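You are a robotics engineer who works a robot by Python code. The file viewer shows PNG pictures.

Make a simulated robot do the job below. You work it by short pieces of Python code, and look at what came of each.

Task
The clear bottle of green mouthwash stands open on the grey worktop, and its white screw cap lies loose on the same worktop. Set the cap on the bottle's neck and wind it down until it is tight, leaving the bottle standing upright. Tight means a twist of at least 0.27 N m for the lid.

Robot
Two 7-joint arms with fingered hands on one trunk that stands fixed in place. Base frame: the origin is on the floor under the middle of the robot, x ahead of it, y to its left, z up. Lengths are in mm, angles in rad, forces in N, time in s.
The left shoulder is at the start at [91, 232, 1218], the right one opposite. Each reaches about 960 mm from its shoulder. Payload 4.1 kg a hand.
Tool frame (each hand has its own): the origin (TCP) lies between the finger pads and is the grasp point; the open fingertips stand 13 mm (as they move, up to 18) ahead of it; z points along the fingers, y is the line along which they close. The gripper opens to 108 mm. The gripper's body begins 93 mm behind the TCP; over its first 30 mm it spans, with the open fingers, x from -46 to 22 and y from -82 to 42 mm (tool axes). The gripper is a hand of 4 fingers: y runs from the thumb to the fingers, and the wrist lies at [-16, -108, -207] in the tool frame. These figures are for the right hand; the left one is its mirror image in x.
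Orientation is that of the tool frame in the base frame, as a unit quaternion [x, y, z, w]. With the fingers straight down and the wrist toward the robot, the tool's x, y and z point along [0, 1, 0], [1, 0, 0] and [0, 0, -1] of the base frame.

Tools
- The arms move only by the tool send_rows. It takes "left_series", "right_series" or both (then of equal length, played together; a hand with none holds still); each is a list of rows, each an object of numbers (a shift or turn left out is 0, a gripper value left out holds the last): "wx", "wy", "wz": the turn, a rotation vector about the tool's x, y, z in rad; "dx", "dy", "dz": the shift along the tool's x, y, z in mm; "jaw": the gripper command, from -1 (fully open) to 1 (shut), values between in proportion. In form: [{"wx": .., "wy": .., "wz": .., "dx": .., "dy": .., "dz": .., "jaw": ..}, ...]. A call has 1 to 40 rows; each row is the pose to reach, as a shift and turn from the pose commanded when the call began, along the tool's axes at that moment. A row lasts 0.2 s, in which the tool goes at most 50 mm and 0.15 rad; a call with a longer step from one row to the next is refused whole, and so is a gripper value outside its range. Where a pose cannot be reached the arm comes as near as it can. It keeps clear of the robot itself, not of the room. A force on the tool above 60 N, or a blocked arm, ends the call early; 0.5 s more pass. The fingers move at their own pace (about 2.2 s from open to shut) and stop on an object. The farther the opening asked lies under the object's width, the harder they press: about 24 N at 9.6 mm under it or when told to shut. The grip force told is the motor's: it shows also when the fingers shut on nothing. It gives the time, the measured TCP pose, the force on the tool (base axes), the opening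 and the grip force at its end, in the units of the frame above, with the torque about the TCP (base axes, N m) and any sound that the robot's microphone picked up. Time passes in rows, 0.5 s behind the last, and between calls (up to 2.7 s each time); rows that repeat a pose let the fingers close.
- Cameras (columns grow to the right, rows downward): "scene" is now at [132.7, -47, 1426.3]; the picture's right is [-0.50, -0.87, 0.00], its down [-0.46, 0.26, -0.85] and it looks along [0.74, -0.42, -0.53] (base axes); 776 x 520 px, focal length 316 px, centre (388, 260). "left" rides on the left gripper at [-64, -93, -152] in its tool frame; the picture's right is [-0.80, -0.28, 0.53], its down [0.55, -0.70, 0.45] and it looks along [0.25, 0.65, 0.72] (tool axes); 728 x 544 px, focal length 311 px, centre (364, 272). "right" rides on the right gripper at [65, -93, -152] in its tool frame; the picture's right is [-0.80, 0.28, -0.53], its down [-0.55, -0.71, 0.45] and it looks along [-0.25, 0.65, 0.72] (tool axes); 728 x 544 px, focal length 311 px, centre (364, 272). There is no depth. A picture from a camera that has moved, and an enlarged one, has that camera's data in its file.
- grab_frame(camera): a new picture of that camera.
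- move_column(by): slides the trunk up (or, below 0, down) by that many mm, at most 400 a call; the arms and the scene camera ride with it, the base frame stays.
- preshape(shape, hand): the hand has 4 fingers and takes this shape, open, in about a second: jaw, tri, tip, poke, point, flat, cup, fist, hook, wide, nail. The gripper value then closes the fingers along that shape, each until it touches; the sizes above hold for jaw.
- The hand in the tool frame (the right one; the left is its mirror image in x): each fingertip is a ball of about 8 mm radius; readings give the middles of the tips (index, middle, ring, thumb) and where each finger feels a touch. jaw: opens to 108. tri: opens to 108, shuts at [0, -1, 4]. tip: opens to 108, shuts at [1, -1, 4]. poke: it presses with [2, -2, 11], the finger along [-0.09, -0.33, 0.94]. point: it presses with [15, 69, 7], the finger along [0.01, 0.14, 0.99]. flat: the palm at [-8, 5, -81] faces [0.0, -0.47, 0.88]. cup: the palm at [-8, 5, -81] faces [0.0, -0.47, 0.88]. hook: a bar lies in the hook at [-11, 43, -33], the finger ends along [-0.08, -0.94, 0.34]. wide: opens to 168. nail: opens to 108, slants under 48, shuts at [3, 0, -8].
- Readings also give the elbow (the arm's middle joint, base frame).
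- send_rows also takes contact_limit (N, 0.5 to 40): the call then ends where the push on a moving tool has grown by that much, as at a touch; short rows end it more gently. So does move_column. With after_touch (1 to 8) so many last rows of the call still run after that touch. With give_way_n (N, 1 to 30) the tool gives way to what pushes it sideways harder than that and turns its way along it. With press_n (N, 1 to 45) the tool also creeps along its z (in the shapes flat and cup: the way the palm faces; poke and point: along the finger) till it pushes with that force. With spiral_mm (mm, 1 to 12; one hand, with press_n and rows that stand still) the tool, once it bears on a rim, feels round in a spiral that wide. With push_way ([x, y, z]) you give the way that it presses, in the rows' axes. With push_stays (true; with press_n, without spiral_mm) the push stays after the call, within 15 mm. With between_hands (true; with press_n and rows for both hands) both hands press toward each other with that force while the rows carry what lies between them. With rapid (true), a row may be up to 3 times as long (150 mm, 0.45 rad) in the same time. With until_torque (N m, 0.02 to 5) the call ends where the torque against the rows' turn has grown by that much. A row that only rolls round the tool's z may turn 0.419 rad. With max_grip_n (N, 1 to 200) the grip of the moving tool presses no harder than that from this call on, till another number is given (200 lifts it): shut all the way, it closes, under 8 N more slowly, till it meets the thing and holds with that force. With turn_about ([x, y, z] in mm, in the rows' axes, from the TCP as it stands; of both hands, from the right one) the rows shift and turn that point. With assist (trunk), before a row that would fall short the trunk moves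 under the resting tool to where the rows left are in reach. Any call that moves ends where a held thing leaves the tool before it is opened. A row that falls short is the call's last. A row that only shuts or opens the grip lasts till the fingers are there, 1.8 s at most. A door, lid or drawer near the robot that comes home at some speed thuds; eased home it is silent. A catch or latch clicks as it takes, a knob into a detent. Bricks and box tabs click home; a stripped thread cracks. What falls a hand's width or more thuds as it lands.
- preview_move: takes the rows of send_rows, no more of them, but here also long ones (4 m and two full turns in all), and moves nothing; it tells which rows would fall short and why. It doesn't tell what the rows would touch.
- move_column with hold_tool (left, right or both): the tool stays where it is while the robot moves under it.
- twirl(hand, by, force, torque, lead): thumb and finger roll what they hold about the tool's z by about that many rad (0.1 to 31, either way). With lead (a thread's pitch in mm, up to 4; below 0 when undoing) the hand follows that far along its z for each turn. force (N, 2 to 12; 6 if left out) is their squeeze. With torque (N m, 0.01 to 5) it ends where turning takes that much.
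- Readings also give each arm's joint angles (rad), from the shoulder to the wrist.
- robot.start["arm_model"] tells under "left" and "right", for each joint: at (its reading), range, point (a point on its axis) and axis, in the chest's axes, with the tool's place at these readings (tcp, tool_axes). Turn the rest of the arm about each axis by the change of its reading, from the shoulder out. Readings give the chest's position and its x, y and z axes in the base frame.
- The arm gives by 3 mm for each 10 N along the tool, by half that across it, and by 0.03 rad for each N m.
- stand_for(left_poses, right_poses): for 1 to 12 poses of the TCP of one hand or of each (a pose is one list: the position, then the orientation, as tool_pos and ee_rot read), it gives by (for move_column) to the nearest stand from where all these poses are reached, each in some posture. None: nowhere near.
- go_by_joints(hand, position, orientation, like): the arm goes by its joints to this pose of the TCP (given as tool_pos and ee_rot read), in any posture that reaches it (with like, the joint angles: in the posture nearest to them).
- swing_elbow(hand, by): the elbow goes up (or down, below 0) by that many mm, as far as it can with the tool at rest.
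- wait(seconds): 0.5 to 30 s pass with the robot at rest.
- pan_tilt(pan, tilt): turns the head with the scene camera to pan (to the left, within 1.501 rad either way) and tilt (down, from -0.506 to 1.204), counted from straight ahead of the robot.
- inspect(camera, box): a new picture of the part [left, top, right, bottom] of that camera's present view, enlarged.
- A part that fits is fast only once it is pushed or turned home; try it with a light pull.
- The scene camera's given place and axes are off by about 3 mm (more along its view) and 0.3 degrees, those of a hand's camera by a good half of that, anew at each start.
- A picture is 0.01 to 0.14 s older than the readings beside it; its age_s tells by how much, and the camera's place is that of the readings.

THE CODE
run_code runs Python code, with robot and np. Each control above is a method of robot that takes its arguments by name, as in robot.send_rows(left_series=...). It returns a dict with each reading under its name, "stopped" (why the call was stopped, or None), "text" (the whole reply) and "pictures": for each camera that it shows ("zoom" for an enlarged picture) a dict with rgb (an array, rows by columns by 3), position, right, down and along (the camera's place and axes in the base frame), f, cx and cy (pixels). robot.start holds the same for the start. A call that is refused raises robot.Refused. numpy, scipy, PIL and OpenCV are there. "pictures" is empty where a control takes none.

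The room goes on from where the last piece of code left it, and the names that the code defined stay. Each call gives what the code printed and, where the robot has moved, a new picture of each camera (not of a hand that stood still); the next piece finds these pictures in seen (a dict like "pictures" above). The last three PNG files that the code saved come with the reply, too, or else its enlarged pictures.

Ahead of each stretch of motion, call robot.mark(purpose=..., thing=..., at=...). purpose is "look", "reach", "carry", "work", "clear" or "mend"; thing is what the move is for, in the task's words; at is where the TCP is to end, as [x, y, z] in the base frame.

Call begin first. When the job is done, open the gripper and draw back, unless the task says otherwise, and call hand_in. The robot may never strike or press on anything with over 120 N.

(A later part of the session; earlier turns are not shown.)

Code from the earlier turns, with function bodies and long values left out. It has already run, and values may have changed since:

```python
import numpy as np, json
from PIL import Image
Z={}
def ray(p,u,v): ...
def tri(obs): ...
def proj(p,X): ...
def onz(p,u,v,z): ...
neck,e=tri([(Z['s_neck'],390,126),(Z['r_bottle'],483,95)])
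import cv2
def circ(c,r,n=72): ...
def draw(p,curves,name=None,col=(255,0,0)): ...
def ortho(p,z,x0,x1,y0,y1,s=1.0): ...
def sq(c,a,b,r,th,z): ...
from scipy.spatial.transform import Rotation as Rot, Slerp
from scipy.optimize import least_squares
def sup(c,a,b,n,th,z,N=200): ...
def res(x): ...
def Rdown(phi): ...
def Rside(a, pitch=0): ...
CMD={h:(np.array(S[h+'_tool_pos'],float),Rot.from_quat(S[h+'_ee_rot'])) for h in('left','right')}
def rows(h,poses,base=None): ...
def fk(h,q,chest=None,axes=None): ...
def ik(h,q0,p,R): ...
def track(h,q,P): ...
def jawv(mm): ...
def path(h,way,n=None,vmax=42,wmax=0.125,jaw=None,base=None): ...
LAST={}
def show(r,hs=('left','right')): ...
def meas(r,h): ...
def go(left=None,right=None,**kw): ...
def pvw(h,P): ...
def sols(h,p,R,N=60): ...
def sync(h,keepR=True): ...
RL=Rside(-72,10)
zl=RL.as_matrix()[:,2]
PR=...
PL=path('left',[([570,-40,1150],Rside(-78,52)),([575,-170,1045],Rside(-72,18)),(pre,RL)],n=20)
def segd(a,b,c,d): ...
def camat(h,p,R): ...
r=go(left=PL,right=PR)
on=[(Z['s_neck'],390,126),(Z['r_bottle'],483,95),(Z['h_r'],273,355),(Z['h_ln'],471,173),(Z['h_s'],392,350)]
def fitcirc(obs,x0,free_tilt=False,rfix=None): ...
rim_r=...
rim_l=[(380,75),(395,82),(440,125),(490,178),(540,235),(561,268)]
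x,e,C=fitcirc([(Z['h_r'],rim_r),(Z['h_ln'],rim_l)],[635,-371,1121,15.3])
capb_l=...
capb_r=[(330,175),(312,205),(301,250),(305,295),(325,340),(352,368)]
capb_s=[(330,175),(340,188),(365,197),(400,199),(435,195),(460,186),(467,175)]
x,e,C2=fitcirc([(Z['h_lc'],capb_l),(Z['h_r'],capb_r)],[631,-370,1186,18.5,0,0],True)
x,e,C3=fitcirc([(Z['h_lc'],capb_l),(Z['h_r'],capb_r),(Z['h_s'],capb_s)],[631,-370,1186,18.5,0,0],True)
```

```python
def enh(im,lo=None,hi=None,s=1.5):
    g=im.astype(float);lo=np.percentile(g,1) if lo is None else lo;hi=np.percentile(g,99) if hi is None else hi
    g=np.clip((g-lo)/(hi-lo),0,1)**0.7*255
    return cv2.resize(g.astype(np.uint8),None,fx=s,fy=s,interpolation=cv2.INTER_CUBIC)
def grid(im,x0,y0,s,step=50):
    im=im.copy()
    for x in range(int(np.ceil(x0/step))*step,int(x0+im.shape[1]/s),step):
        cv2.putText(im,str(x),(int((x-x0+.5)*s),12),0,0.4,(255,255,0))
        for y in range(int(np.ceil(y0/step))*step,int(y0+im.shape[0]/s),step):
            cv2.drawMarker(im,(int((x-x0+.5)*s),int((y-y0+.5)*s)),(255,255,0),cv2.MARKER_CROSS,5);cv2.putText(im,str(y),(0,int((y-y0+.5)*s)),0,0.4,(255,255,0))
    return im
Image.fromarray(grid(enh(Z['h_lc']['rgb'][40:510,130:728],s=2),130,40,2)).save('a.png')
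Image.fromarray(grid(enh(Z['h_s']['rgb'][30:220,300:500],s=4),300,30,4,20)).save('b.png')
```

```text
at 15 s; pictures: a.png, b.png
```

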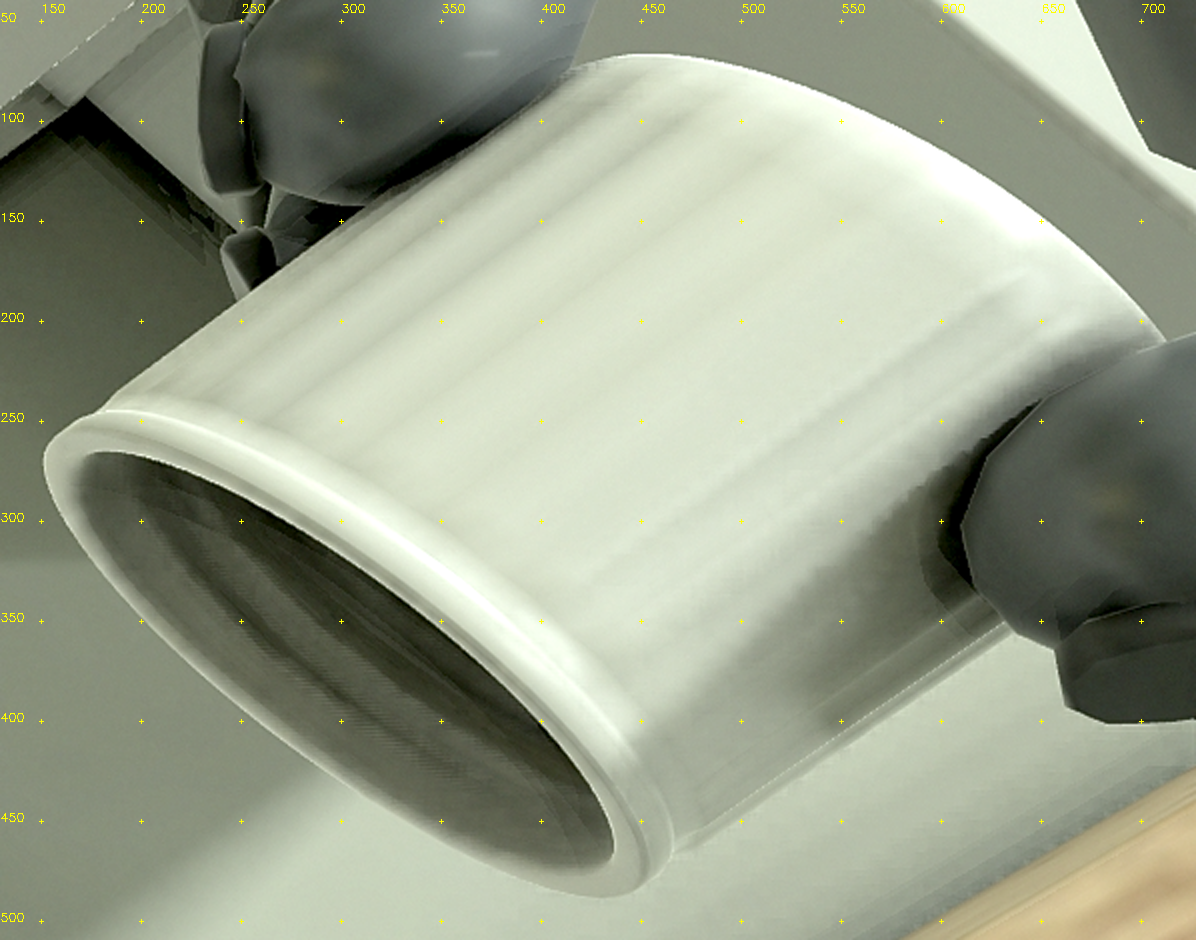

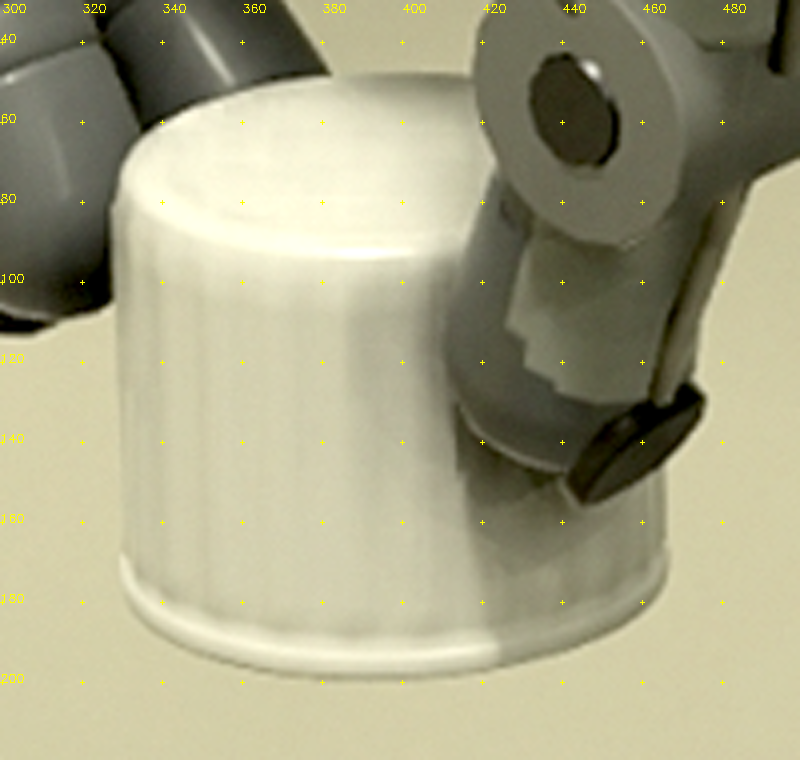

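```python
px=np.array([(85,462),(110,451),(160,457),(240,490),(340,548),(440,622),(520,697),(580,770),(610,830),(612,852),(75,490),(88,530),(130,585),(200,655),(300,735),(400,802),(480,845),(550,867),(595,866)])/2+[130,40]
for rf in(16,16.5,17):
    x,e,C4=fitcirc([(Z['h_lc'],px)],[633,-371,1178,16,0,0],True,rfix=rf);print(rf,x[:3],x[4:]*57.3,round(e,3))
x,e,C5=fitcirc([(Z['h_lc'],px)],[633,-371,1178,16],False,rfix=16.5);print('level',x[:3],round(e,3))
# side lines -> axis direction
def planeN(p,a,b):
    n=np.cross(ray(p,*a)[1],ray(p,*b)[1]);return n/np.linalg.norm(n)
n1=planeN(Z['h_lc'],(130+130/2,40+385/2),(130+540/2,40+95/2));n2=planeN(Z['h_lc'],(130+700/2,40+843/2),(130+1010/2,40+632/2))
ax=np.cross(n1,n2);ax/=ax[2];print('axis from sides',ax[:2]*57.3,'lateral',np.degrees(np.arcsin([n1[2],n2[2]])),n1,n2)
n3=planeN(Z['h_s'],(300+113/4,30+220/4),(300+122/4,30+540/4));print('scene left side',np.degrees(np.arcsin(n3[2])),n3)
Image.fromarray(draw(Z['h_lc'],[C4,C5])).save('a.png')
```

```text
16 [ 625.3 -361.5 1172.5] [2.1 1.9] 0.116
16.5 [ 630.2 -367.4 1174.6] [2.1 1.9] 0.12
17 [ 635.1 -373.4 1176.6] [2.1 1.9] 0.124
level [ 627.9 -364.8 1173.7] 0.72
axis from sides [ 12.6 -12.4] lateral [0.6 3.3] [-0.7 -0.7  0. ] [-0.8 -0.6  0.1]
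scene left side -2.1599877265783545 [ 0.5  0.9 -0. ]
at 15 s; pictures: a.png
```

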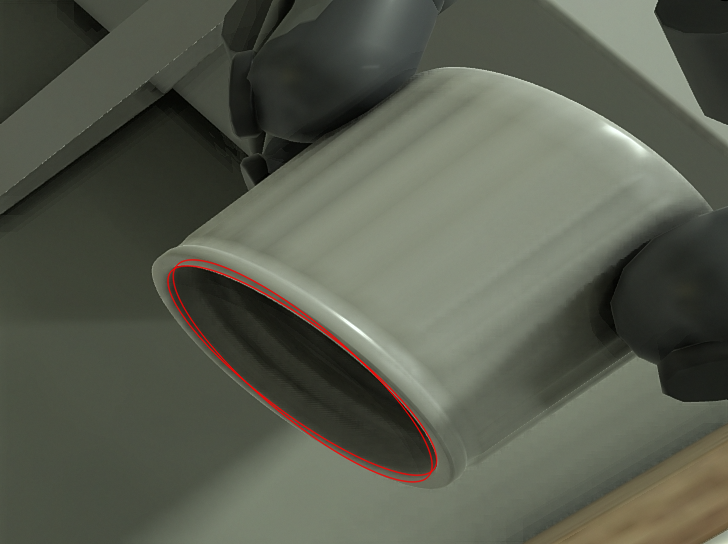

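```python
CMD['left']=(meas(r,'left')[0],RL)
bot=np.array([635.0,-372.5,1000.])
PL=path('left',[(bot-55*zl,RL),(bot,RL)],n=7)
PL+=[(bot,RL,jawv(90)),(bot,RL,1.0)]
pv=pvw('left',PL);print(pv)
if 'every row' in pv:
    robot.mark(purpose='reach',thing='mouthwash bottle',at=bot.tolist())
    r=go(left=PL[:7]+PL[8:],max_grip_n=18);print(r['text'])
```

```text
every row is in reach
t: 18.5
left_tool_pos: [634.4, -372.9, 1000.1]
left_ee_rot: [0.452, 0.619, -0.378, 0.52]
left_contact_force: [-0.6, -0.7, 0.0]
left_torque: [0.0, -0.03, 0.01]
left_opening: 69.3
left_finger_force: 18.1
left_shape: jaw
left_fingertips: [[-8.5, 41.9, 4.2], [9.9, 42.9, 4.1], [26.9, 43.0, 0.9], [4.8, -43.2, 2.2]]
left_touch: [[-8.3, 36.3, 3.5], [10.0, 38.1, 4.1], [26.7, 37.4, 1.2], [4.7, -38.6, 2.1]]
left_joint angles: [1.049, -0.087, -1.288, 1.21, -0.482, -0.841, 3.0]
left_elbow: [390.1, 120.2, 996.4]
right_tool_pos: [633.1, -366.6, 1206.4]
right_ee_rot: [0.675, 0.737, 0.001, 0.0]
right_contact_force: [0.7, -0.3, 0.3]
right_torque: [0.0, 0.01, 0.0]
right_opening: 29.8
right_finger_force: 16.8
right_shape: tri
right_fingertips: [[9.0, 16.4, 3.8], [-10.1, 20.6, 4.0], [-27.5, -4.4, -71.2], [-1.9, -25.0, 2.1]]
right_touch: [[6.4, 13.9, 3.0], [-9.4, 16.9, 2.9], -, [-2.7, -20.9, 1.7]]
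right_joint angles: [1.134, 1.307, -0.426, 1.573, -1.794, 1.588, -2.787]
right_elbow: [294.7, -558.4, 1234.0]
left joints allow a turn about the tool's z of: [0.349, -1.222]
trunk travel left (down, up): [-700.0, 240.0]
chest position: [5.2, -3.0, 1193.6]
chest axes: [[1.0, -0.0001, -0.0041], [0.0001, 1.0, 0.0027], [0.0041, -0.0027, 1.0]]
head pan, tilt: [-0.52, 0.55]
at 18 s; pictures: scene, left
```

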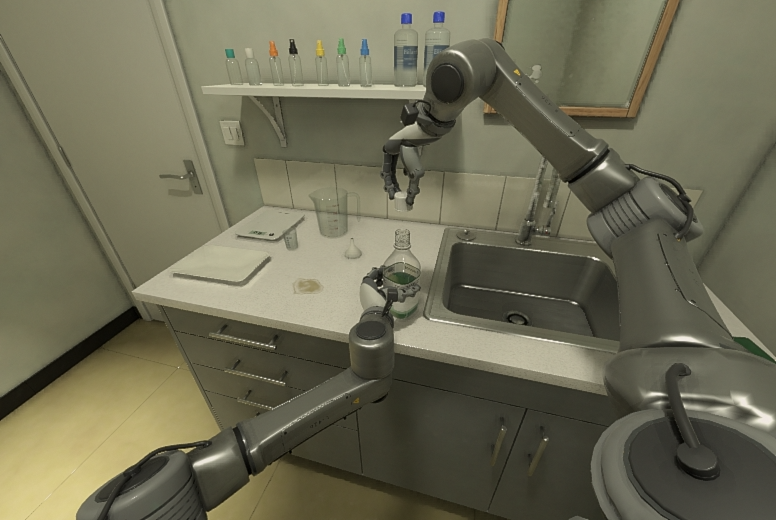

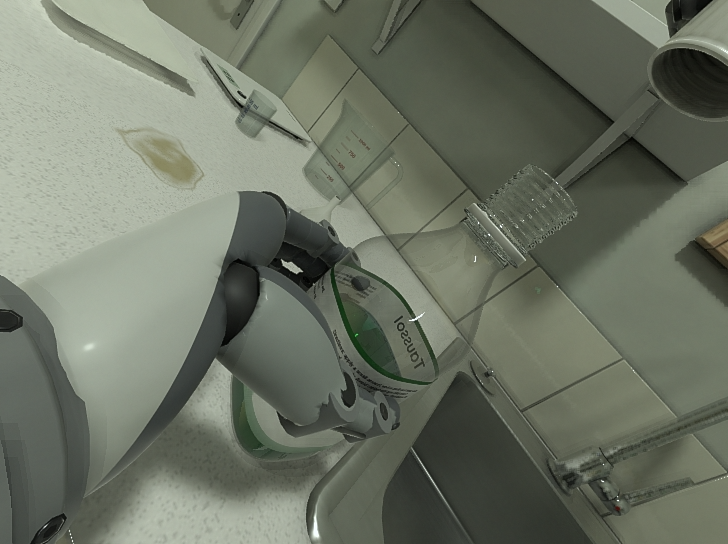

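```python
H2=r
Z['g_r']=robot.inspect(camera='right',box=[255,300,400,408])['pictures']['zoom']
Z['g_ln']=robot.inspect(camera='left',box=[455,155,605,267])['pictures']['zoom']
Z['g_lc']=robot.inspect(camera='left',box=[608,30,728,130])['pictures']['zoom']
Z['g_s']=robot.inspect(camera='scene',box=[350,185,455,255])['pictures']['zoom']
Cc=C4
Image.fromarray(np.hstack([draw(Z['g_r'],[C,C2]),draw(Z['g_ln'],[C])])).save('a.png')
Image.fromarray(np.hstack([draw(Z['g_lc'],[C2,Cc])[:520],Z['g_s']['rgb']])).save('b.png')
```

```text
at 18 s; pictures: a.png, b.png
```

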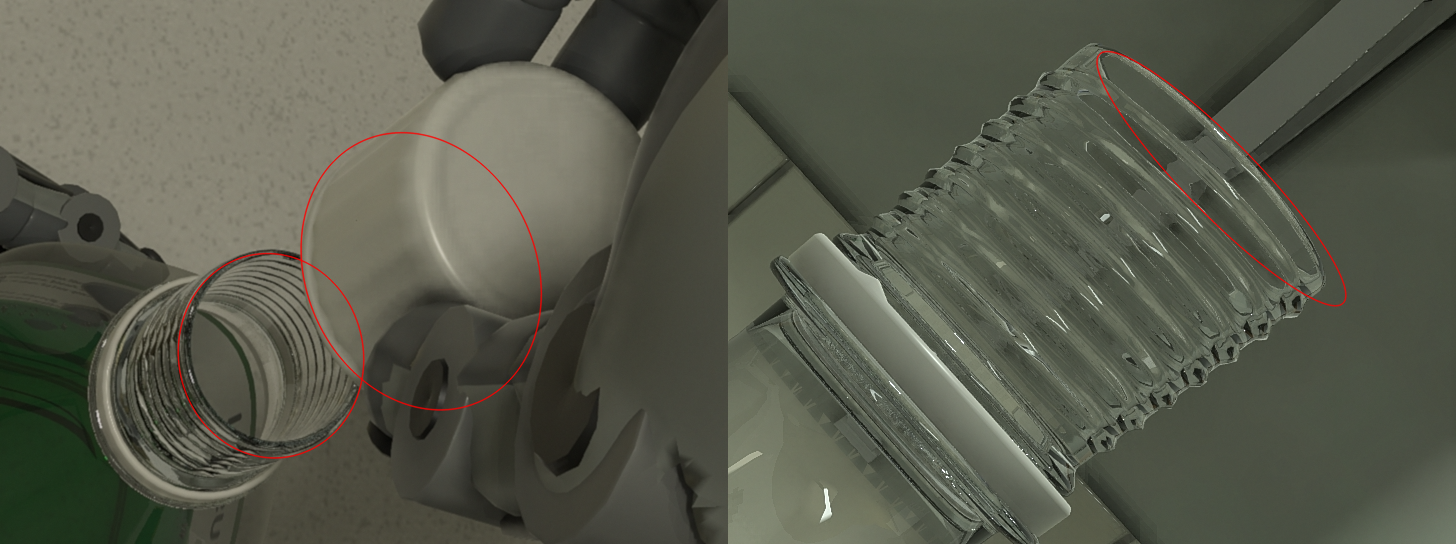

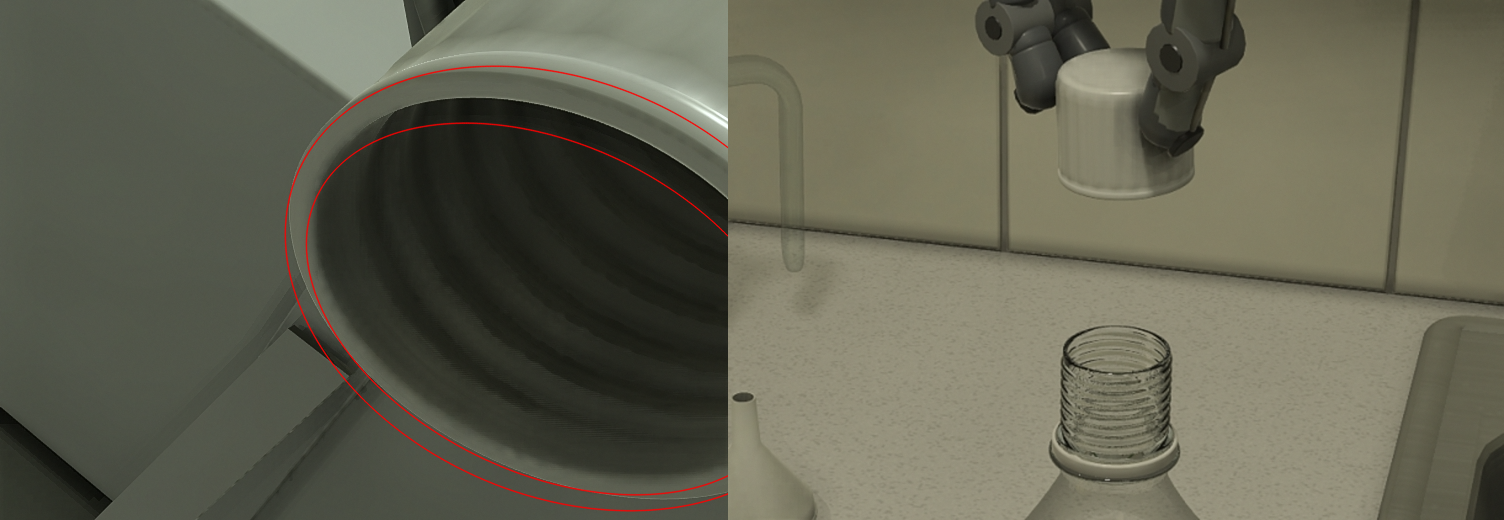

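```python
rim_r2=np.array(rim_r)+[0,-4]
rim_l2=[(368,44),(400,54),(450,86),(500,130),(550,186),(582,235),(596,275)]
x,e,C=fitcirc([(Z['g_r'],rim_r2),(Z['g_ln'],rim_l2)],[635,-371,1121,15.3]);print('neck r+l',x,e);N2=x
px2=[(470,97),(410,105),(350,140),(320,200),(322,255),(350,320),(410,390),(500,445),(620,474),(700,470),(550,107),(640,140),(720,192)]
x,e,C6=fitcirc([(Z['h_lc'],px),(Z['g_lc'],px2)],[633,-371,1177,16.7,0.03,0.03],True);print('cap opening',x[:4],x[4:]*57.3,e)
# outer lip seen by the right camera, at the height found
for zz in(1176,1177,1178,1179):
    def f(y):
        n=np.array([.036,.033,1]);a=np.cross([0,1,0],n);a/=np.linalg.norm(a);b=np.cross(n,a);b/=np.linalg.norm(b);t=np.linspace(0,2*np.pi,1441)[:,None]
        q=proj(Z['g_r'],np.r_[y,zz]+19*(np.cos(t)*a+np.sin(t)*b));return [np.linalg.norm(q-u,axis=1).min() for u in np.array(capb_r)+[1,0]]
    s=least_squares(f,[633,-371]);print(zz,s.x,s.fun)
Image.fromarray(np.hstack([draw(Z['g_r'],[C,C6]),draw(Z['g_ln'],[C])])).save('a.png')
Image.fromarray(np.hstack([draw(Z['g_lc'],[C6])[:520],draw(Z['g_s'],[C,C6])])).save('b.png')
```

```text
neck r+l [ 636.1 -372.8 1119.8   16. ] 0.4582786434817711
cap opening [ 632.1 -369.9 1175.5   16.6] [1.8 1.7] 0.19984033706349735
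1176 [ 633.7 -372.4] [1.8 0.8 1.4 2.5 1.1 3.6]
1177 [ 633.3 -372.2] [2.3 1.  1.5 2.7 1.4 3.4]
1178 [ 632.8 -371.9] [2.3 0.9 1.6 2.7 1.3 3.6]
1179 [ 632.3 -371.7] [2.5 1.  1.6 2.8 1.3 3.7]
at 18 s; pictures: a.png, b.png
```

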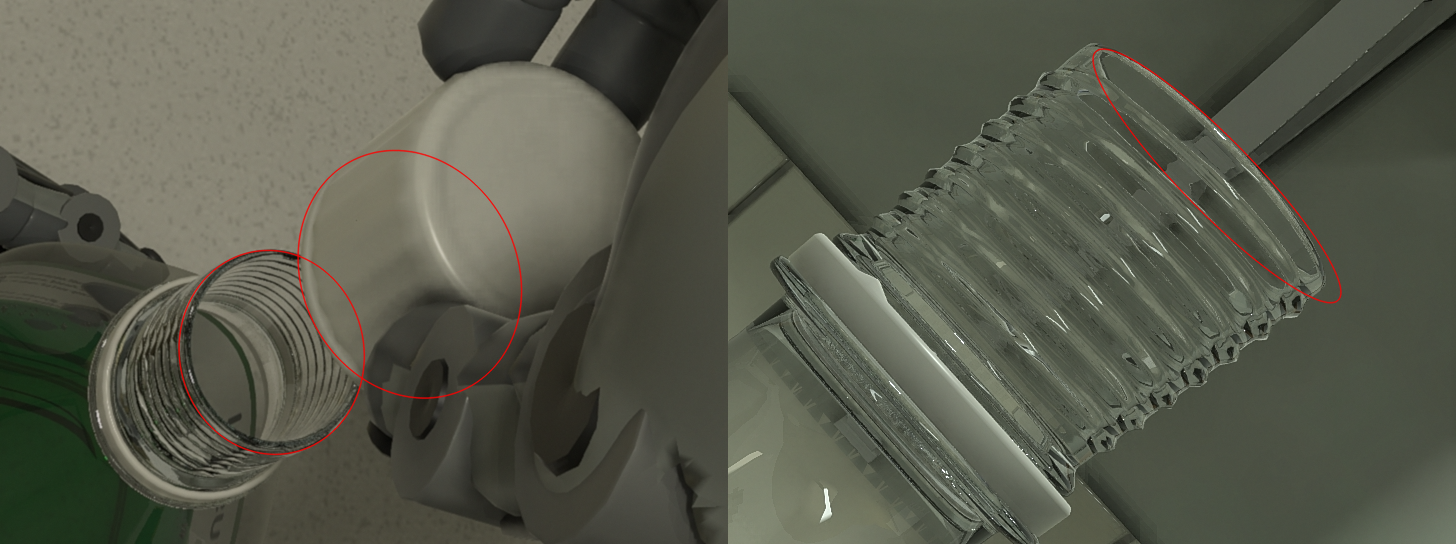

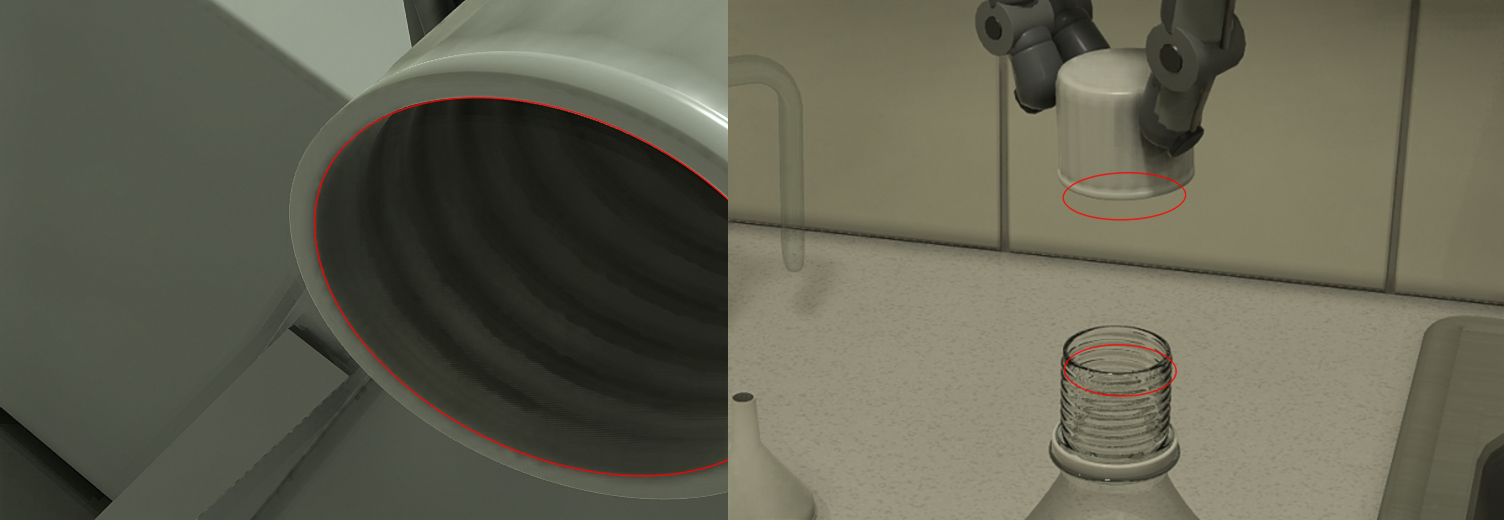

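```python
p0=meas(r,'right')[0];R0=Rdown(5);CMD['right']=(p0,R0)
ax=np.array([0.033,0.031,1]);ax/=np.linalg.norm(ax);Rt=Rot.from_rotvec(np.cross(ax,[0,0,1]))
cb=np.array([632.8,-371.6,1179.0])
tgt=cb+Rt.apply(p0-cb)+[2.8,-0.5,-50];R1=Rt*R0;print(tgt)
PR=path('right',[(tgt,R1)],n=5)
pv=pvw('right',PR+[(tgt-[0,0,30],R1)]);print(pv)
if 'every row' in pv:
    robot.mark(purpose='carry',thing='white screw cap',at=tgt.tolist())
    r=go(right=PR);show(r,['right'])
    Z['d_l']=robot.inspect(camera='left',box=[480,95,680,245])['pictures']['zoom']
    Z['d_s']=robot.inspect(camera='scene',box=[365,205,440,255])['pictures']['zoom']
    Z['d_r']=robot.inspect(camera='right',box=[255,300,400,408])['pictures']['zoom']
```

```text
[ 635.  -368.  1156.5]
every row is in reach
t 20.7 stopped: None
   right_tool_pos [634.2, -367.5, 1156.8]
   right_ee_rot [0.674, 0.738, 0.023, 0.002]
   right_contact_force [-0.2, 0.5, 0.9]
   right_torque [-0.04, 0.0, 0.01]
   right_opening 29.8
   right_finger_force 17.5
   right_fingertips [[9.0, 16.4, 3.8], [-10.1, 20.6, 4.0], [-27.5, -4.4, -71.2], [-1.9, -25.0, 2.1]]
   right_touch [[6.5, 14.2, 2.5], [-9.2, 17.2, 2.8], None, [-1.8, -20.1, 2.3]]
   right_joint angles [0.984, 1.332, -0.401, 1.651, -1.799, 1.449, -2.751]
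   right_elbow [278.2, -571.2, 1210.6]
   right joints allow a turn about the tool's z of [3.142, -0.175]
   trunk travel left (down, up) [-700.0, 240.0]
   chest position [5.3, -3.1, 1193.6]
at 21 s; pictures: scene, right, 117_zoom.png, 118_zoom.png, 119_zoom.png
```

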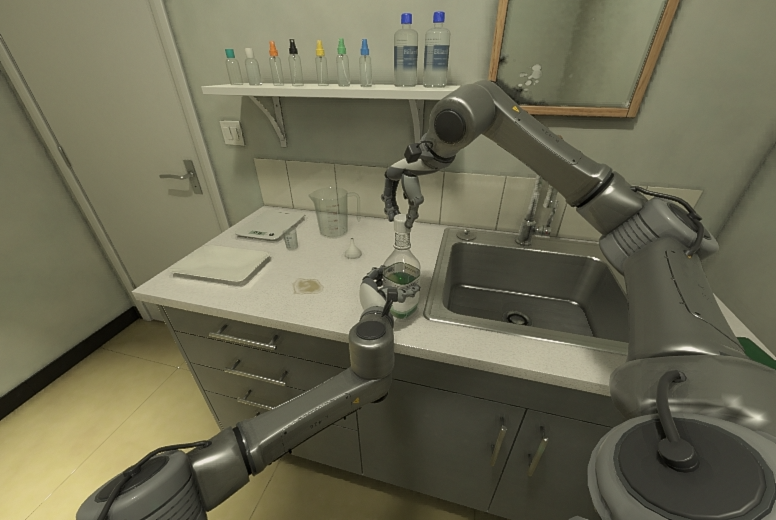

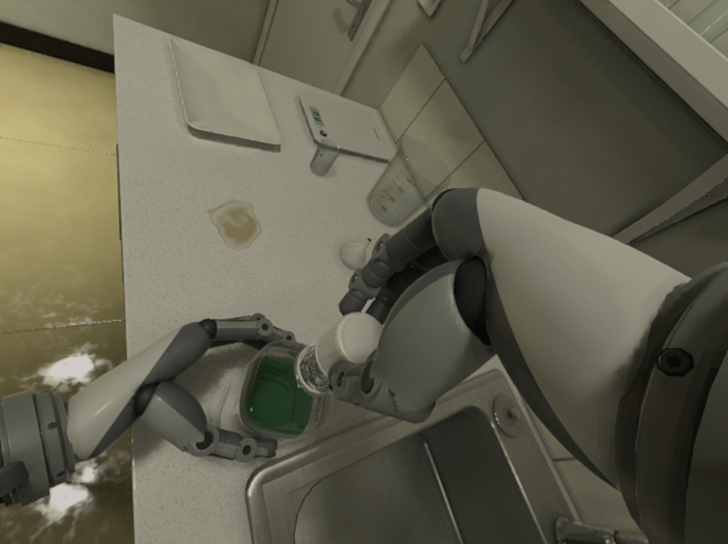

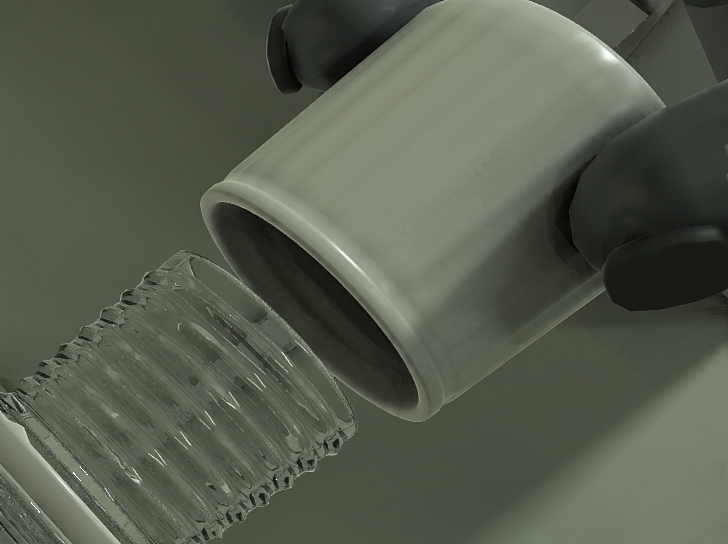

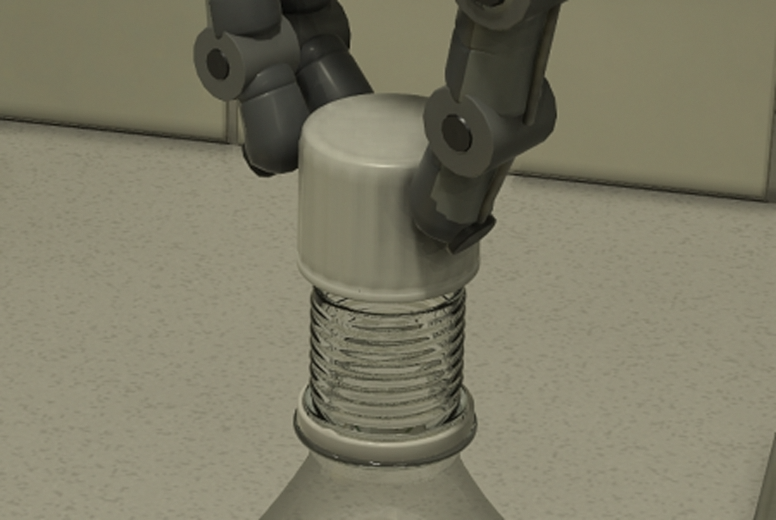

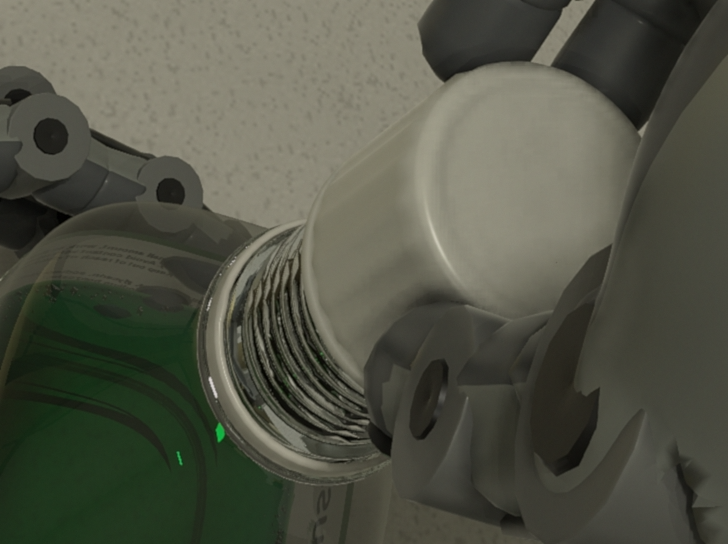

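```python
op=[(222,202),(245,207),(280,229),(320,261),(360,303),(395,350),(415,388),(414,405),(400,408),(370,392),(340,371),(260,300),(230,262),(213,225),(212,210)]
x,e,C7=fitcirc([(Z['d_l'],op)],[635,-371,1126,16.6,0,0],True,rfix=16.6);print('cap opening',x[:4],x[4:]*57.3,e)
rim=[(186,250),(210,259),(250,288),(290,325),(325,367),(346,400),(356,425)]
# neck axis in the left view from the outer thread tips and the collar
n1=planeN(Z['d_l'],(22,383),(148,273));n2=planeN(Z['d_l'],(222,527),(337,451));print('neck sides',np.degrees(np.arcsin([n1[2],n2[2]])))
n=(n1+n2)/2;n/=np.linalg.norm(n);print('cap centre off the neck mid-plane',n@(x[:3]-Z['d_l']['position']),n)
# scene: lateral centres
print('scene cap',onz(Z['d_s'],(298+480)/2,265,1128),'neck',onz(Z['d_s'],(310+466)/2,320,1118))
Image.fromarray(np.hstack([draw(Z['d_l'],[C7,C]),draw(Z['d_r'],[C7,C,circ([636.1,-372.8,1090],19.5)])])).save('a.png')
```

```text
cap opening [  632.9  -368.4  1124.7 33641.5] [-0.2  0.4] 0.18633947713316884
neck sides [ 1.1 -2.8]
cap centre off the neck mid-plane -0.3049678074009909 [-0.6 -0.8 -0. ]
scene cap [ 640. -374. 1128.] neck [ 635.7 -371.3 1118. ]
at 21 s; pictures: a.png
```

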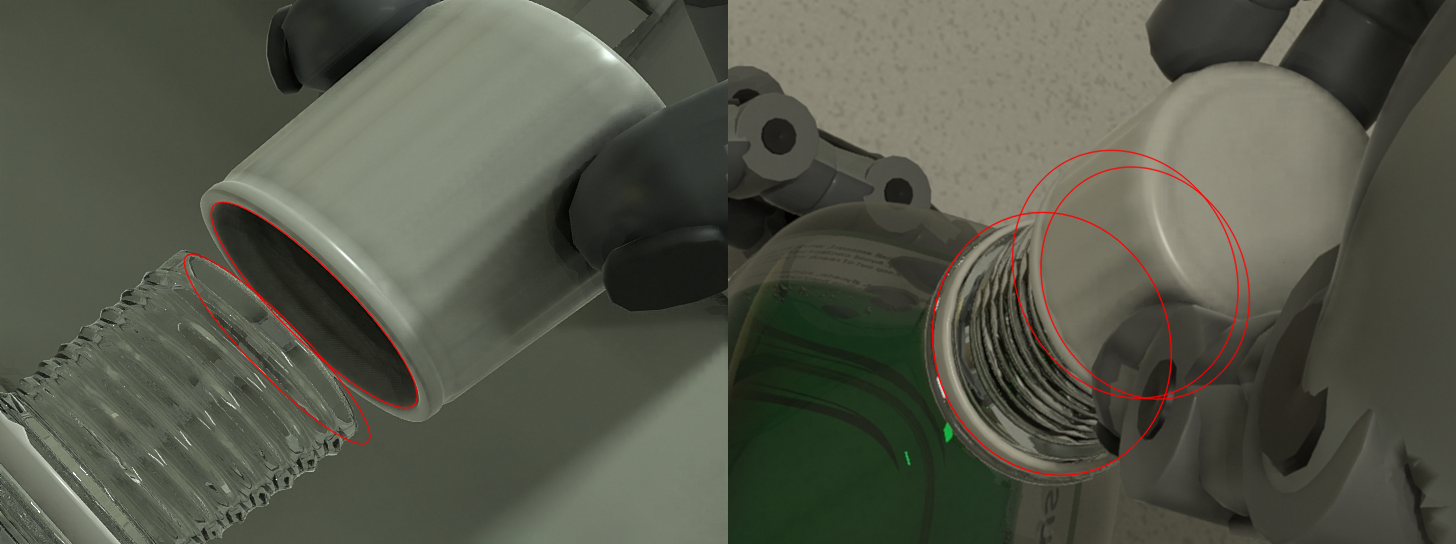

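```python
nk,e1=tri([(Z['g_s'],389,350),(Z['d_l'],270,342)])
# cap's lower rim centre in the scene view: near edge less the ellipse's half height
ps=Z['d_s'];dist=np.linalg.norm(nk-ps['position']);el=np.arcsin((ps['position'][2]-1130)/dist);hw=(480-298)/2
print('half height px',hw*np.sin(el))
ck,e2=tri([(ps,389,302-(hw-4)*np.sin(el)),(Z['d_l'],*proj(Z['d_l'],x[:3])[0])])
print(nk,e1,ck,e2,'cap-neck',ck-nk)
```

```text
half height px 39.765856846859215
[ 643.4 -376.9 1121.7] [0.4, 0.4] [ 641.8 -375.2 1127.2] [0.1, 0.1] cap-neck [-1.6  1.7  5.5]
at 21 s; pictures: none, as the robot has not moved
```

```python
p0=meas(r,'right')[0];CMD['right']=(p0,R1)
q=p0+[1.2,-1.1,0]
PR=[(q-[0,0,d],R1) for d in np.arange(1.5,31,2.5)]
robot.mark(purpose='carry',thing='white screw cap',at=(q-[0,0,22]).tolist())
r=go(right=PR,contact_limit=4);print(r['text'])
Z['e_l']=robot.inspect(camera='left',box=[460,120,660,270])['pictures']['zoom']
Z['e_s']=robot.inspect(camera='scene',box=[365,205,440,255])['pictures']['zoom']
```

```text
t: 23.6
left_tool_pos: [634.5, -372.9, 1000.0]
left_ee_rot: [0.451, 0.619, -0.379, 0.519]
left_contact_force: [1.1, 0.1, -0.5]
left_torque: [0.01, 0.02, -0.02]
left_opening: 67.2
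left_finger_force: 18.6
left_shape: jaw
left_fingertips: [[-8.6, 42.4, 3.6], [9.9, 42.9, 4.1], [26.9, 43.0, 0.9], [4.8, -43.2, 2.2]]
left_touch: [[-9.1, 37.5, 3.5], [9.7, 37.8, 3.8], [27.0, 36.6, 0.9], [5.2, -38.0, 1.7]]
left_joint angles: [1.049, -0.087, -1.288, 1.211, -0.48, -0.841, 2.998]
left_elbow: [390.1, 120.2, 996.4]
right_tool_pos: [635.8, -369.2, 1126.7]
right_ee_rot: [0.674, 0.738, 0.023, 0.0]
right_contact_force: [-0.9, -0.8, -0.2]
right_torque: [-0.02, 0.0, -0.02]
right_opening: 29.5
right_finger_force: 16.9
right_shape: tri
right_fingertips: [[9.0, 16.4, 3.8], [-8.7, 20.6, 4.2], [-27.5, -4.4, -71.2], [-1.9, -25.0, 2.1]]
right_touch: [[5.4, 14.3, 3.6], [-8.1, 16.7, 2.7], -, [-1.2, -19.7, 2.0]]
right_joint angles: [0.923, 1.332, -0.407, 1.677, -1.817, 1.393, -2.74]
right_elbow: [267.3, -575.3, 1200.6]
right joints allow a turn about the tool's z of: [5.934, -0.175]
trunk travel left (down, up): [-700.0, 240.0]
chest position: [5.5, -3.2, 1193.6]
chest axes: [[1.0, 0.0, -0.0043], [0.0, 1.0, 0.0028], [0.0043, -0.0028, 1.0]]
head pan, tilt: [-0.52, 0.55]
at 24 s; pictures: scene, right, 122_zoom.png, 123_zoom.png
```

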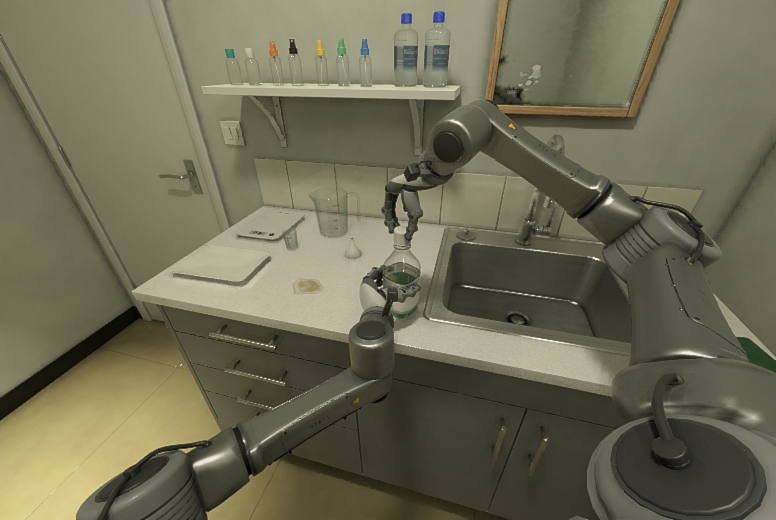

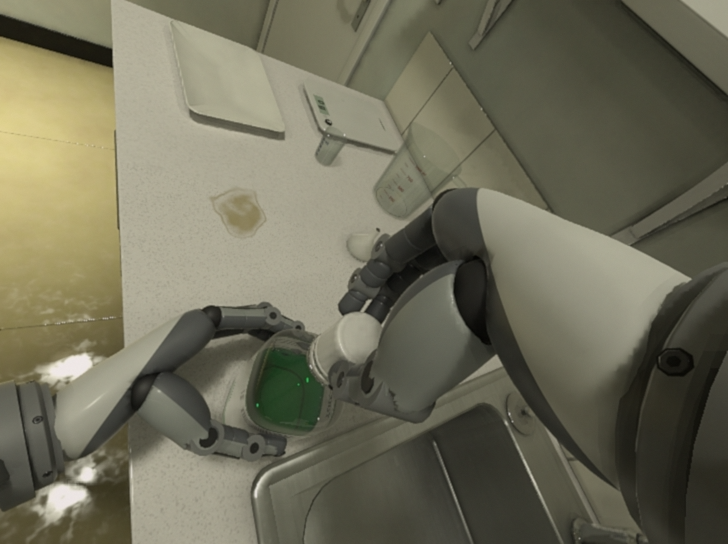

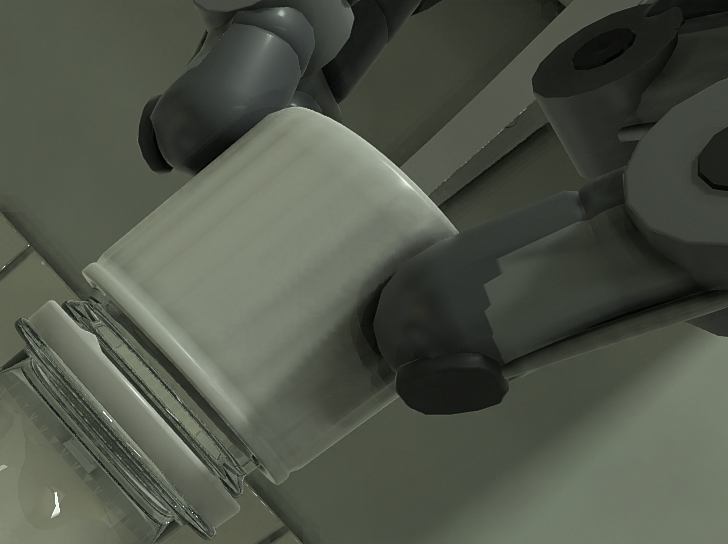

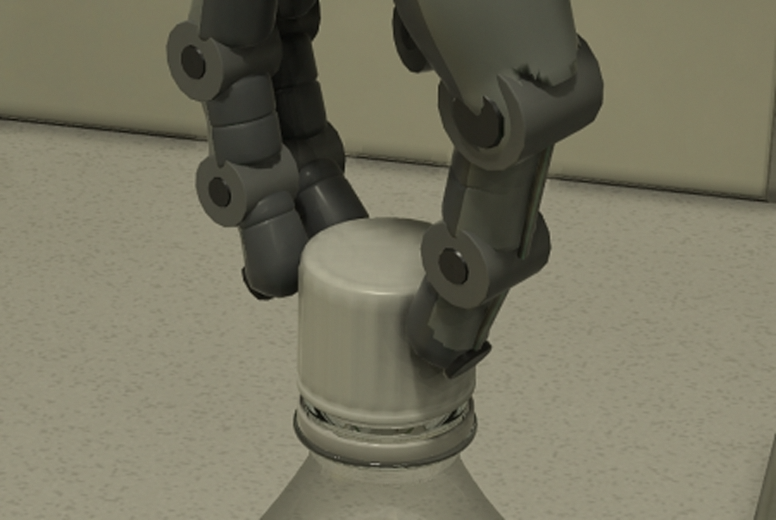

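```python
p0=meas(r,'right')[0];CMD['right']=(p0,R1)
off=np.array([-0.9,-4.2,0.])   # cap axis from the TCP, base axes
def turnrows(p0,R0,off,angs,lead=0.0):
    out=[];axt=R0.inv().apply([0,0,-1.])
    for a in angs:
        Rz=Rot.from_rotvec([0,0,-a]);d=R0.inv().apply(off-Rz.apply(off)-[0,0,lead*a/(2*np.pi)]);w=axt*a
        out.append(dict(dx=float(d[0]),dy=float(d[1]),dz=float(d[2]),wx=float(w[0]),wy=float(w[1]),wz=float(w[2])))
    return out
print(robot.preview_move(right_series=turnrows(p0,R1,off,np.arange(1,41)*0.145))['text'])
angs=np.r_[0,0,0,0.06,0.18,0.18+0.14*np.arange(1,10)]
robot.mark(purpose='work',thing='white screw cap',at=p0.tolist())
r=robot.send_rows(right_series=turnrows(p0,R1,off,angs),press_n=4,until_torque=0.15);LAST['r']=r;print(r['text'])
Z['f_l']=robot.inspect(camera='left',box=[460,120,660,270])['pictures']['zoom']
Z['f_s']=robot.inspect(camera='scene',box=[365,205,440,255])['pictures']['zoom']
```

```text
right hand would fall short: row 22, 23, 24, 25 (row 22: joint 3, 6 at its end (1 is at the shoulder); short by 2.0 mm and 0.105 rad; another posture of the arm reaches the last pose; with assist the robot looks for a place from which the rows are in reach)
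right fingertips at the last pose, as now bent (base frame): [[644.0, -351.0, 1124.0], [657.0, -364.0, 1124.0], [644.0, -396.0, 1197.0], [614.0, -383.0, 1124.0]]
t: 26.9
left_tool_pos: [634.2, -372.9, 1000.1]
left_ee_rot: [0.451, 0.619, -0.379, 0.519]
left_contact_force: [0.5, 1.3, -0.7]
left_torque: [0.06, 0.01, 0.01]
left_opening: 67.2
left_finger_force: 18.2
left_shape: jaw
left_fingertips: [[-8.6, 42.4, 3.6], [9.9, 42.9, 4.1], [26.9, 43.0, 0.9], [4.8, -43.2, 2.2]]
left_touch: [[-8.8, 37.0, 4.3], [9.8, 38.1, 4.3], [26.9, 37.4, 0.8], [5.6, -37.9, 1.6]]
left_joint angles: [1.049, -0.087, -1.288, 1.21, -0.48, -0.841, 2.998]
left_elbow: [388.8, 119.3, 996.3]
right_tool_pos: [639.5, -373.4, 1124.5]
right_ee_rot: [0.994, 0.107, 0.019, 0.017]
right_contact_force: [0.5, -1.0, 4.9]
right_torque: [0.01, -0.04, 0.06]
right_opening: 28.1
right_finger_force: 24.4
right_shape: tri
right_fingertips: [[9.0, 16.4, 3.8], [-9.8, 21.5, 2.5], [-27.5, -4.4, -71.2], [-1.9, -25.0, 2.1]]
right_touch: [[6.4, 12.7, 3.8], [-9.5, 17.1, 3.1], -, [-2.3, -19.7, 2.1]]
right_joint angles: [1.515, 1.185, -1.117, 1.569, -2.053, 2.039, -1.271]
right_elbow: [355.8, -500.0, 1295.3]
right joints allow a turn about the tool's z of: [4.538, -1.571]
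trunk travel left (down, up): [-700.0, 240.0]
chest position: [5.3, -3.4, 1193.1]
chest axes: [[1.0, -0.0001, -0.0043], [0.0001, 1.0, 0.0022], [0.0043, -0.0022, 1.0]]
head pan, tilt: [-0.52, 0.55]
at 27 s; pictures: scene, right, 127_zoom.png, 128_zoom.png
```

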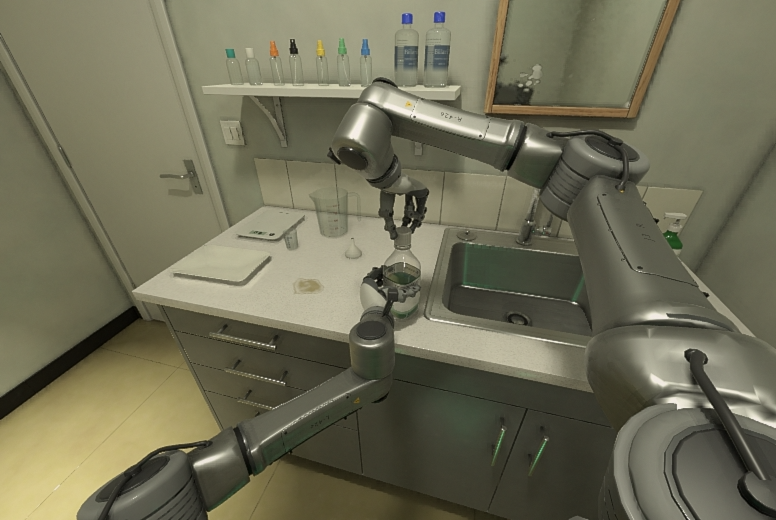

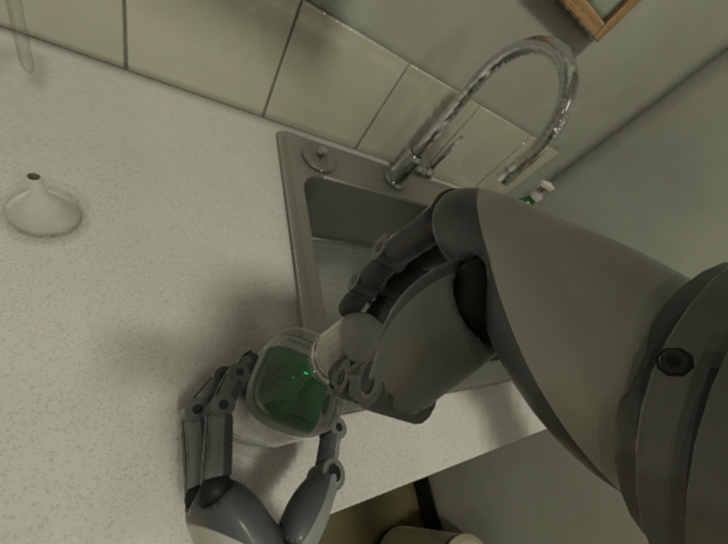

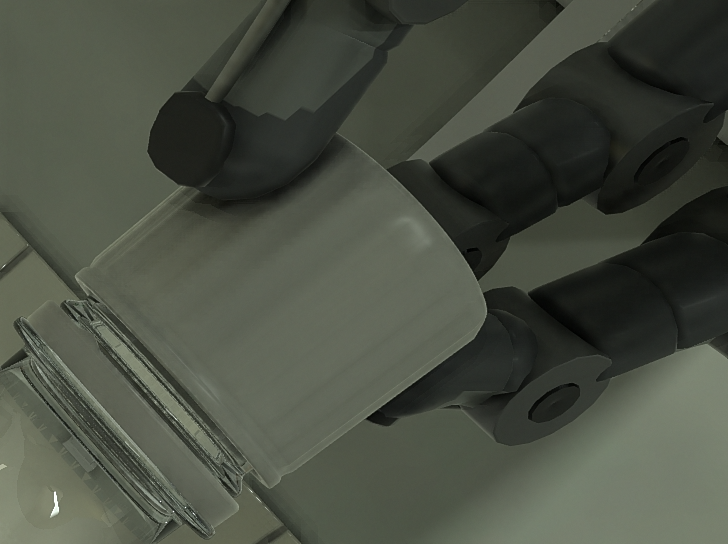

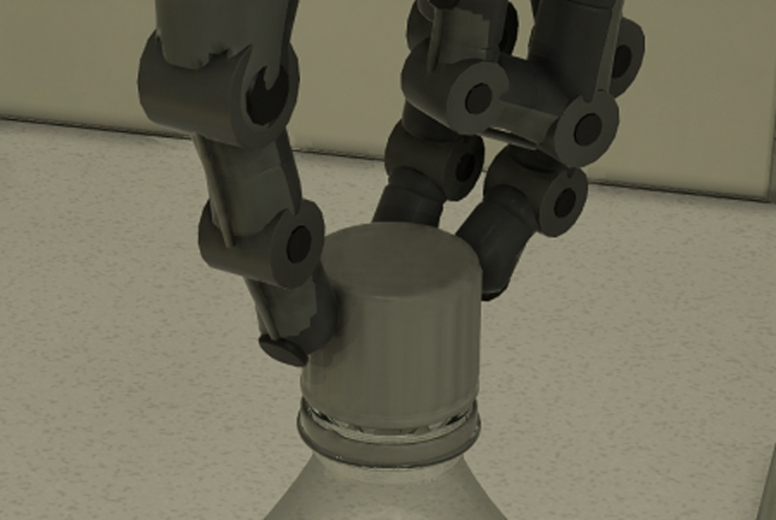

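```python
TOT=1.44
def state(r):
    p,R=meas(r,'right');return p,R,np.array([634.9,-373.4,p[2]])-p
p0,Rm,_=state(r);Rc=Rot.from_rotvec([0,0,-TOT])*R1;print(np.degrees((Rm*Rc.inv()).as_rotvec()))
offc=Rot.from_rotvec([0,0,-TOT]).apply(off);print(p0+offc)
for st in(0.145,0.11):
    print(robot.preview_move(right_series=turnrows(p0,Rc,offc,np.arange(1,int(4.4/st)+1)*st))['text'])
```

```text
[-0.1 -0.4 -0.2]
[ 635.2 -373.1 1124.5]
right hand would fall short: row 12, 13, 14, 15 (row 12: joint 3, 6 at its end (1 is at the shoulder); short by 2.0 mm and 0.052 rad; another posture of the arm reaches the last pose; with assist the robot looks for a place from which the rows are in reach)
right fingertips at the last pose, as now bent (base frame): [[643.0, -351.0, 1121.0], [657.0, -365.0, 1122.0], [644.0, -396.0, 1194.0], [614.0, -384.0, 1121.0]]
right hand would fall short: row 16, 17, 18, 19 (row 16: joint 3, 6 at its end (1 is at the shoulder); short by 1.0 mm and 0.105 rad; another posture of the arm reaches the last pose; with assist the robot looks for a place from which the rows are in reach)
right fingertips at the last pose, as now bent (base frame): [[644.0, -352.0, 1121.0], [658.0, -366.0, 1122.0], [643.0, -396.0, 1194.0], [614.0, -382.0, 1121.0]]
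at 27 s; pictures: scene
```

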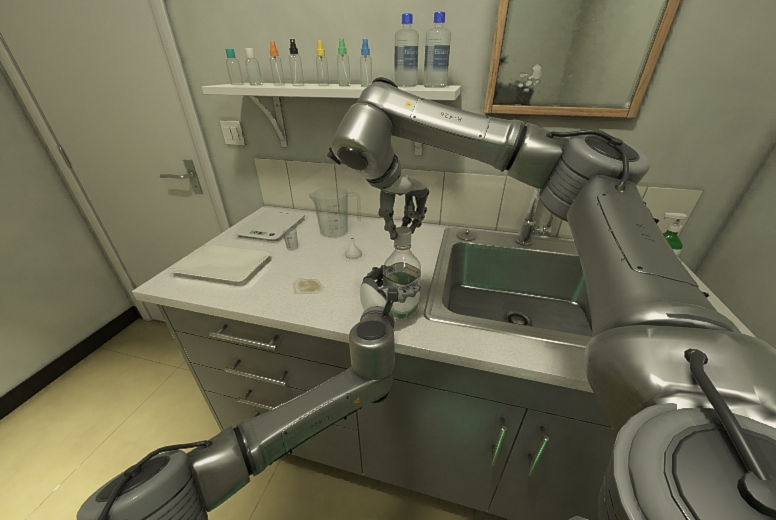

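```python
angs=np.r_[0.08,0.08+0.14*np.arange(1,10),1.43,1.47]
robot.mark(purpose='work',thing='white screw cap',at=p0.tolist())
r=robot.send_rows(right_series=turnrows(p0,Rc,offc,angs),press_n=4,until_torque=0.15);LAST['r']=r;print(r['text'])
Z['f2_l']=robot.inspect(camera='left',box=[460,120,660,270])['pictures']['zoom']
Z['f2_s']=robot.inspect(camera='scene',box=[365,205,440,255])['pictures']['zoom']
```

```text
t: 29.8
left_tool_pos: [634.4, -372.5, 1000.2]
left_ee_rot: [0.451, 0.619, -0.379, 0.519]
left_contact_force: [0.7, 1.1, 0.4]
left_torque: [0.02, 0.06, -0.06]
left_opening: 67.8
left_finger_force: 17.3
left_shape: jaw
left_fingertips: [[-8.6, 42.4, 3.6], [9.9, 42.9, 4.1], [26.9, 43.0, 0.9], [4.8, -43.2, 2.2]]
left_touch: [[-9.6, 37.5, 4.5], [10.6, 38.0, 4.1], [26.8, 36.9, 1.8], [5.7, -37.2, 2.3]]
left_joint angles: [1.049, -0.087, -1.288, 1.21, -0.48, -0.841, 2.998]
left_elbow: [388.8, 119.3, 996.3]
right_tool_pos: [635.8, -378.0, 1124.0]
right_ee_rot: [0.809, -0.588, 0.001, 0.026]
right_contact_force: [-1.8, -1.2, 4.3]
right_torque: [-0.01, 0.08, -0.02]
right_opening: 28.2
right_finger_force: 24.0
right_shape: tri
right_fingertips: [[9.0, 16.4, 3.8], [-8.8, 21.1, 3.9], [-27.5, -4.4, -71.2], [-1.0, -23.8, 1.5]]
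right_touch: [[5.5, 12.7, 3.8], [-8.2, 16.7, 3.0], -, [-1.7, -18.5, 0.4]]
right_joint angles: [1.97, 0.859, -2.374, 0.846, -0.848, 2.028, -0.298]
right_elbow: [410.9, -373.8, 1381.7]
right joints allow a turn about the tool's z of: [0.175, -2.967]
trunk travel left (down, up): [-700.0, 240.0]
chest position: [5.6, -3.0, 1193.2]
chest axes: [[1.0, 0.0, -0.0046], [0.0, 1.0, 0.0018], [0.0046, -0.0018, 1.0]]
head pan, tilt: [-0.52, 0.55]
at 30 s; pictures: scene, right, 134_zoom.png, 135_zoom.png
```

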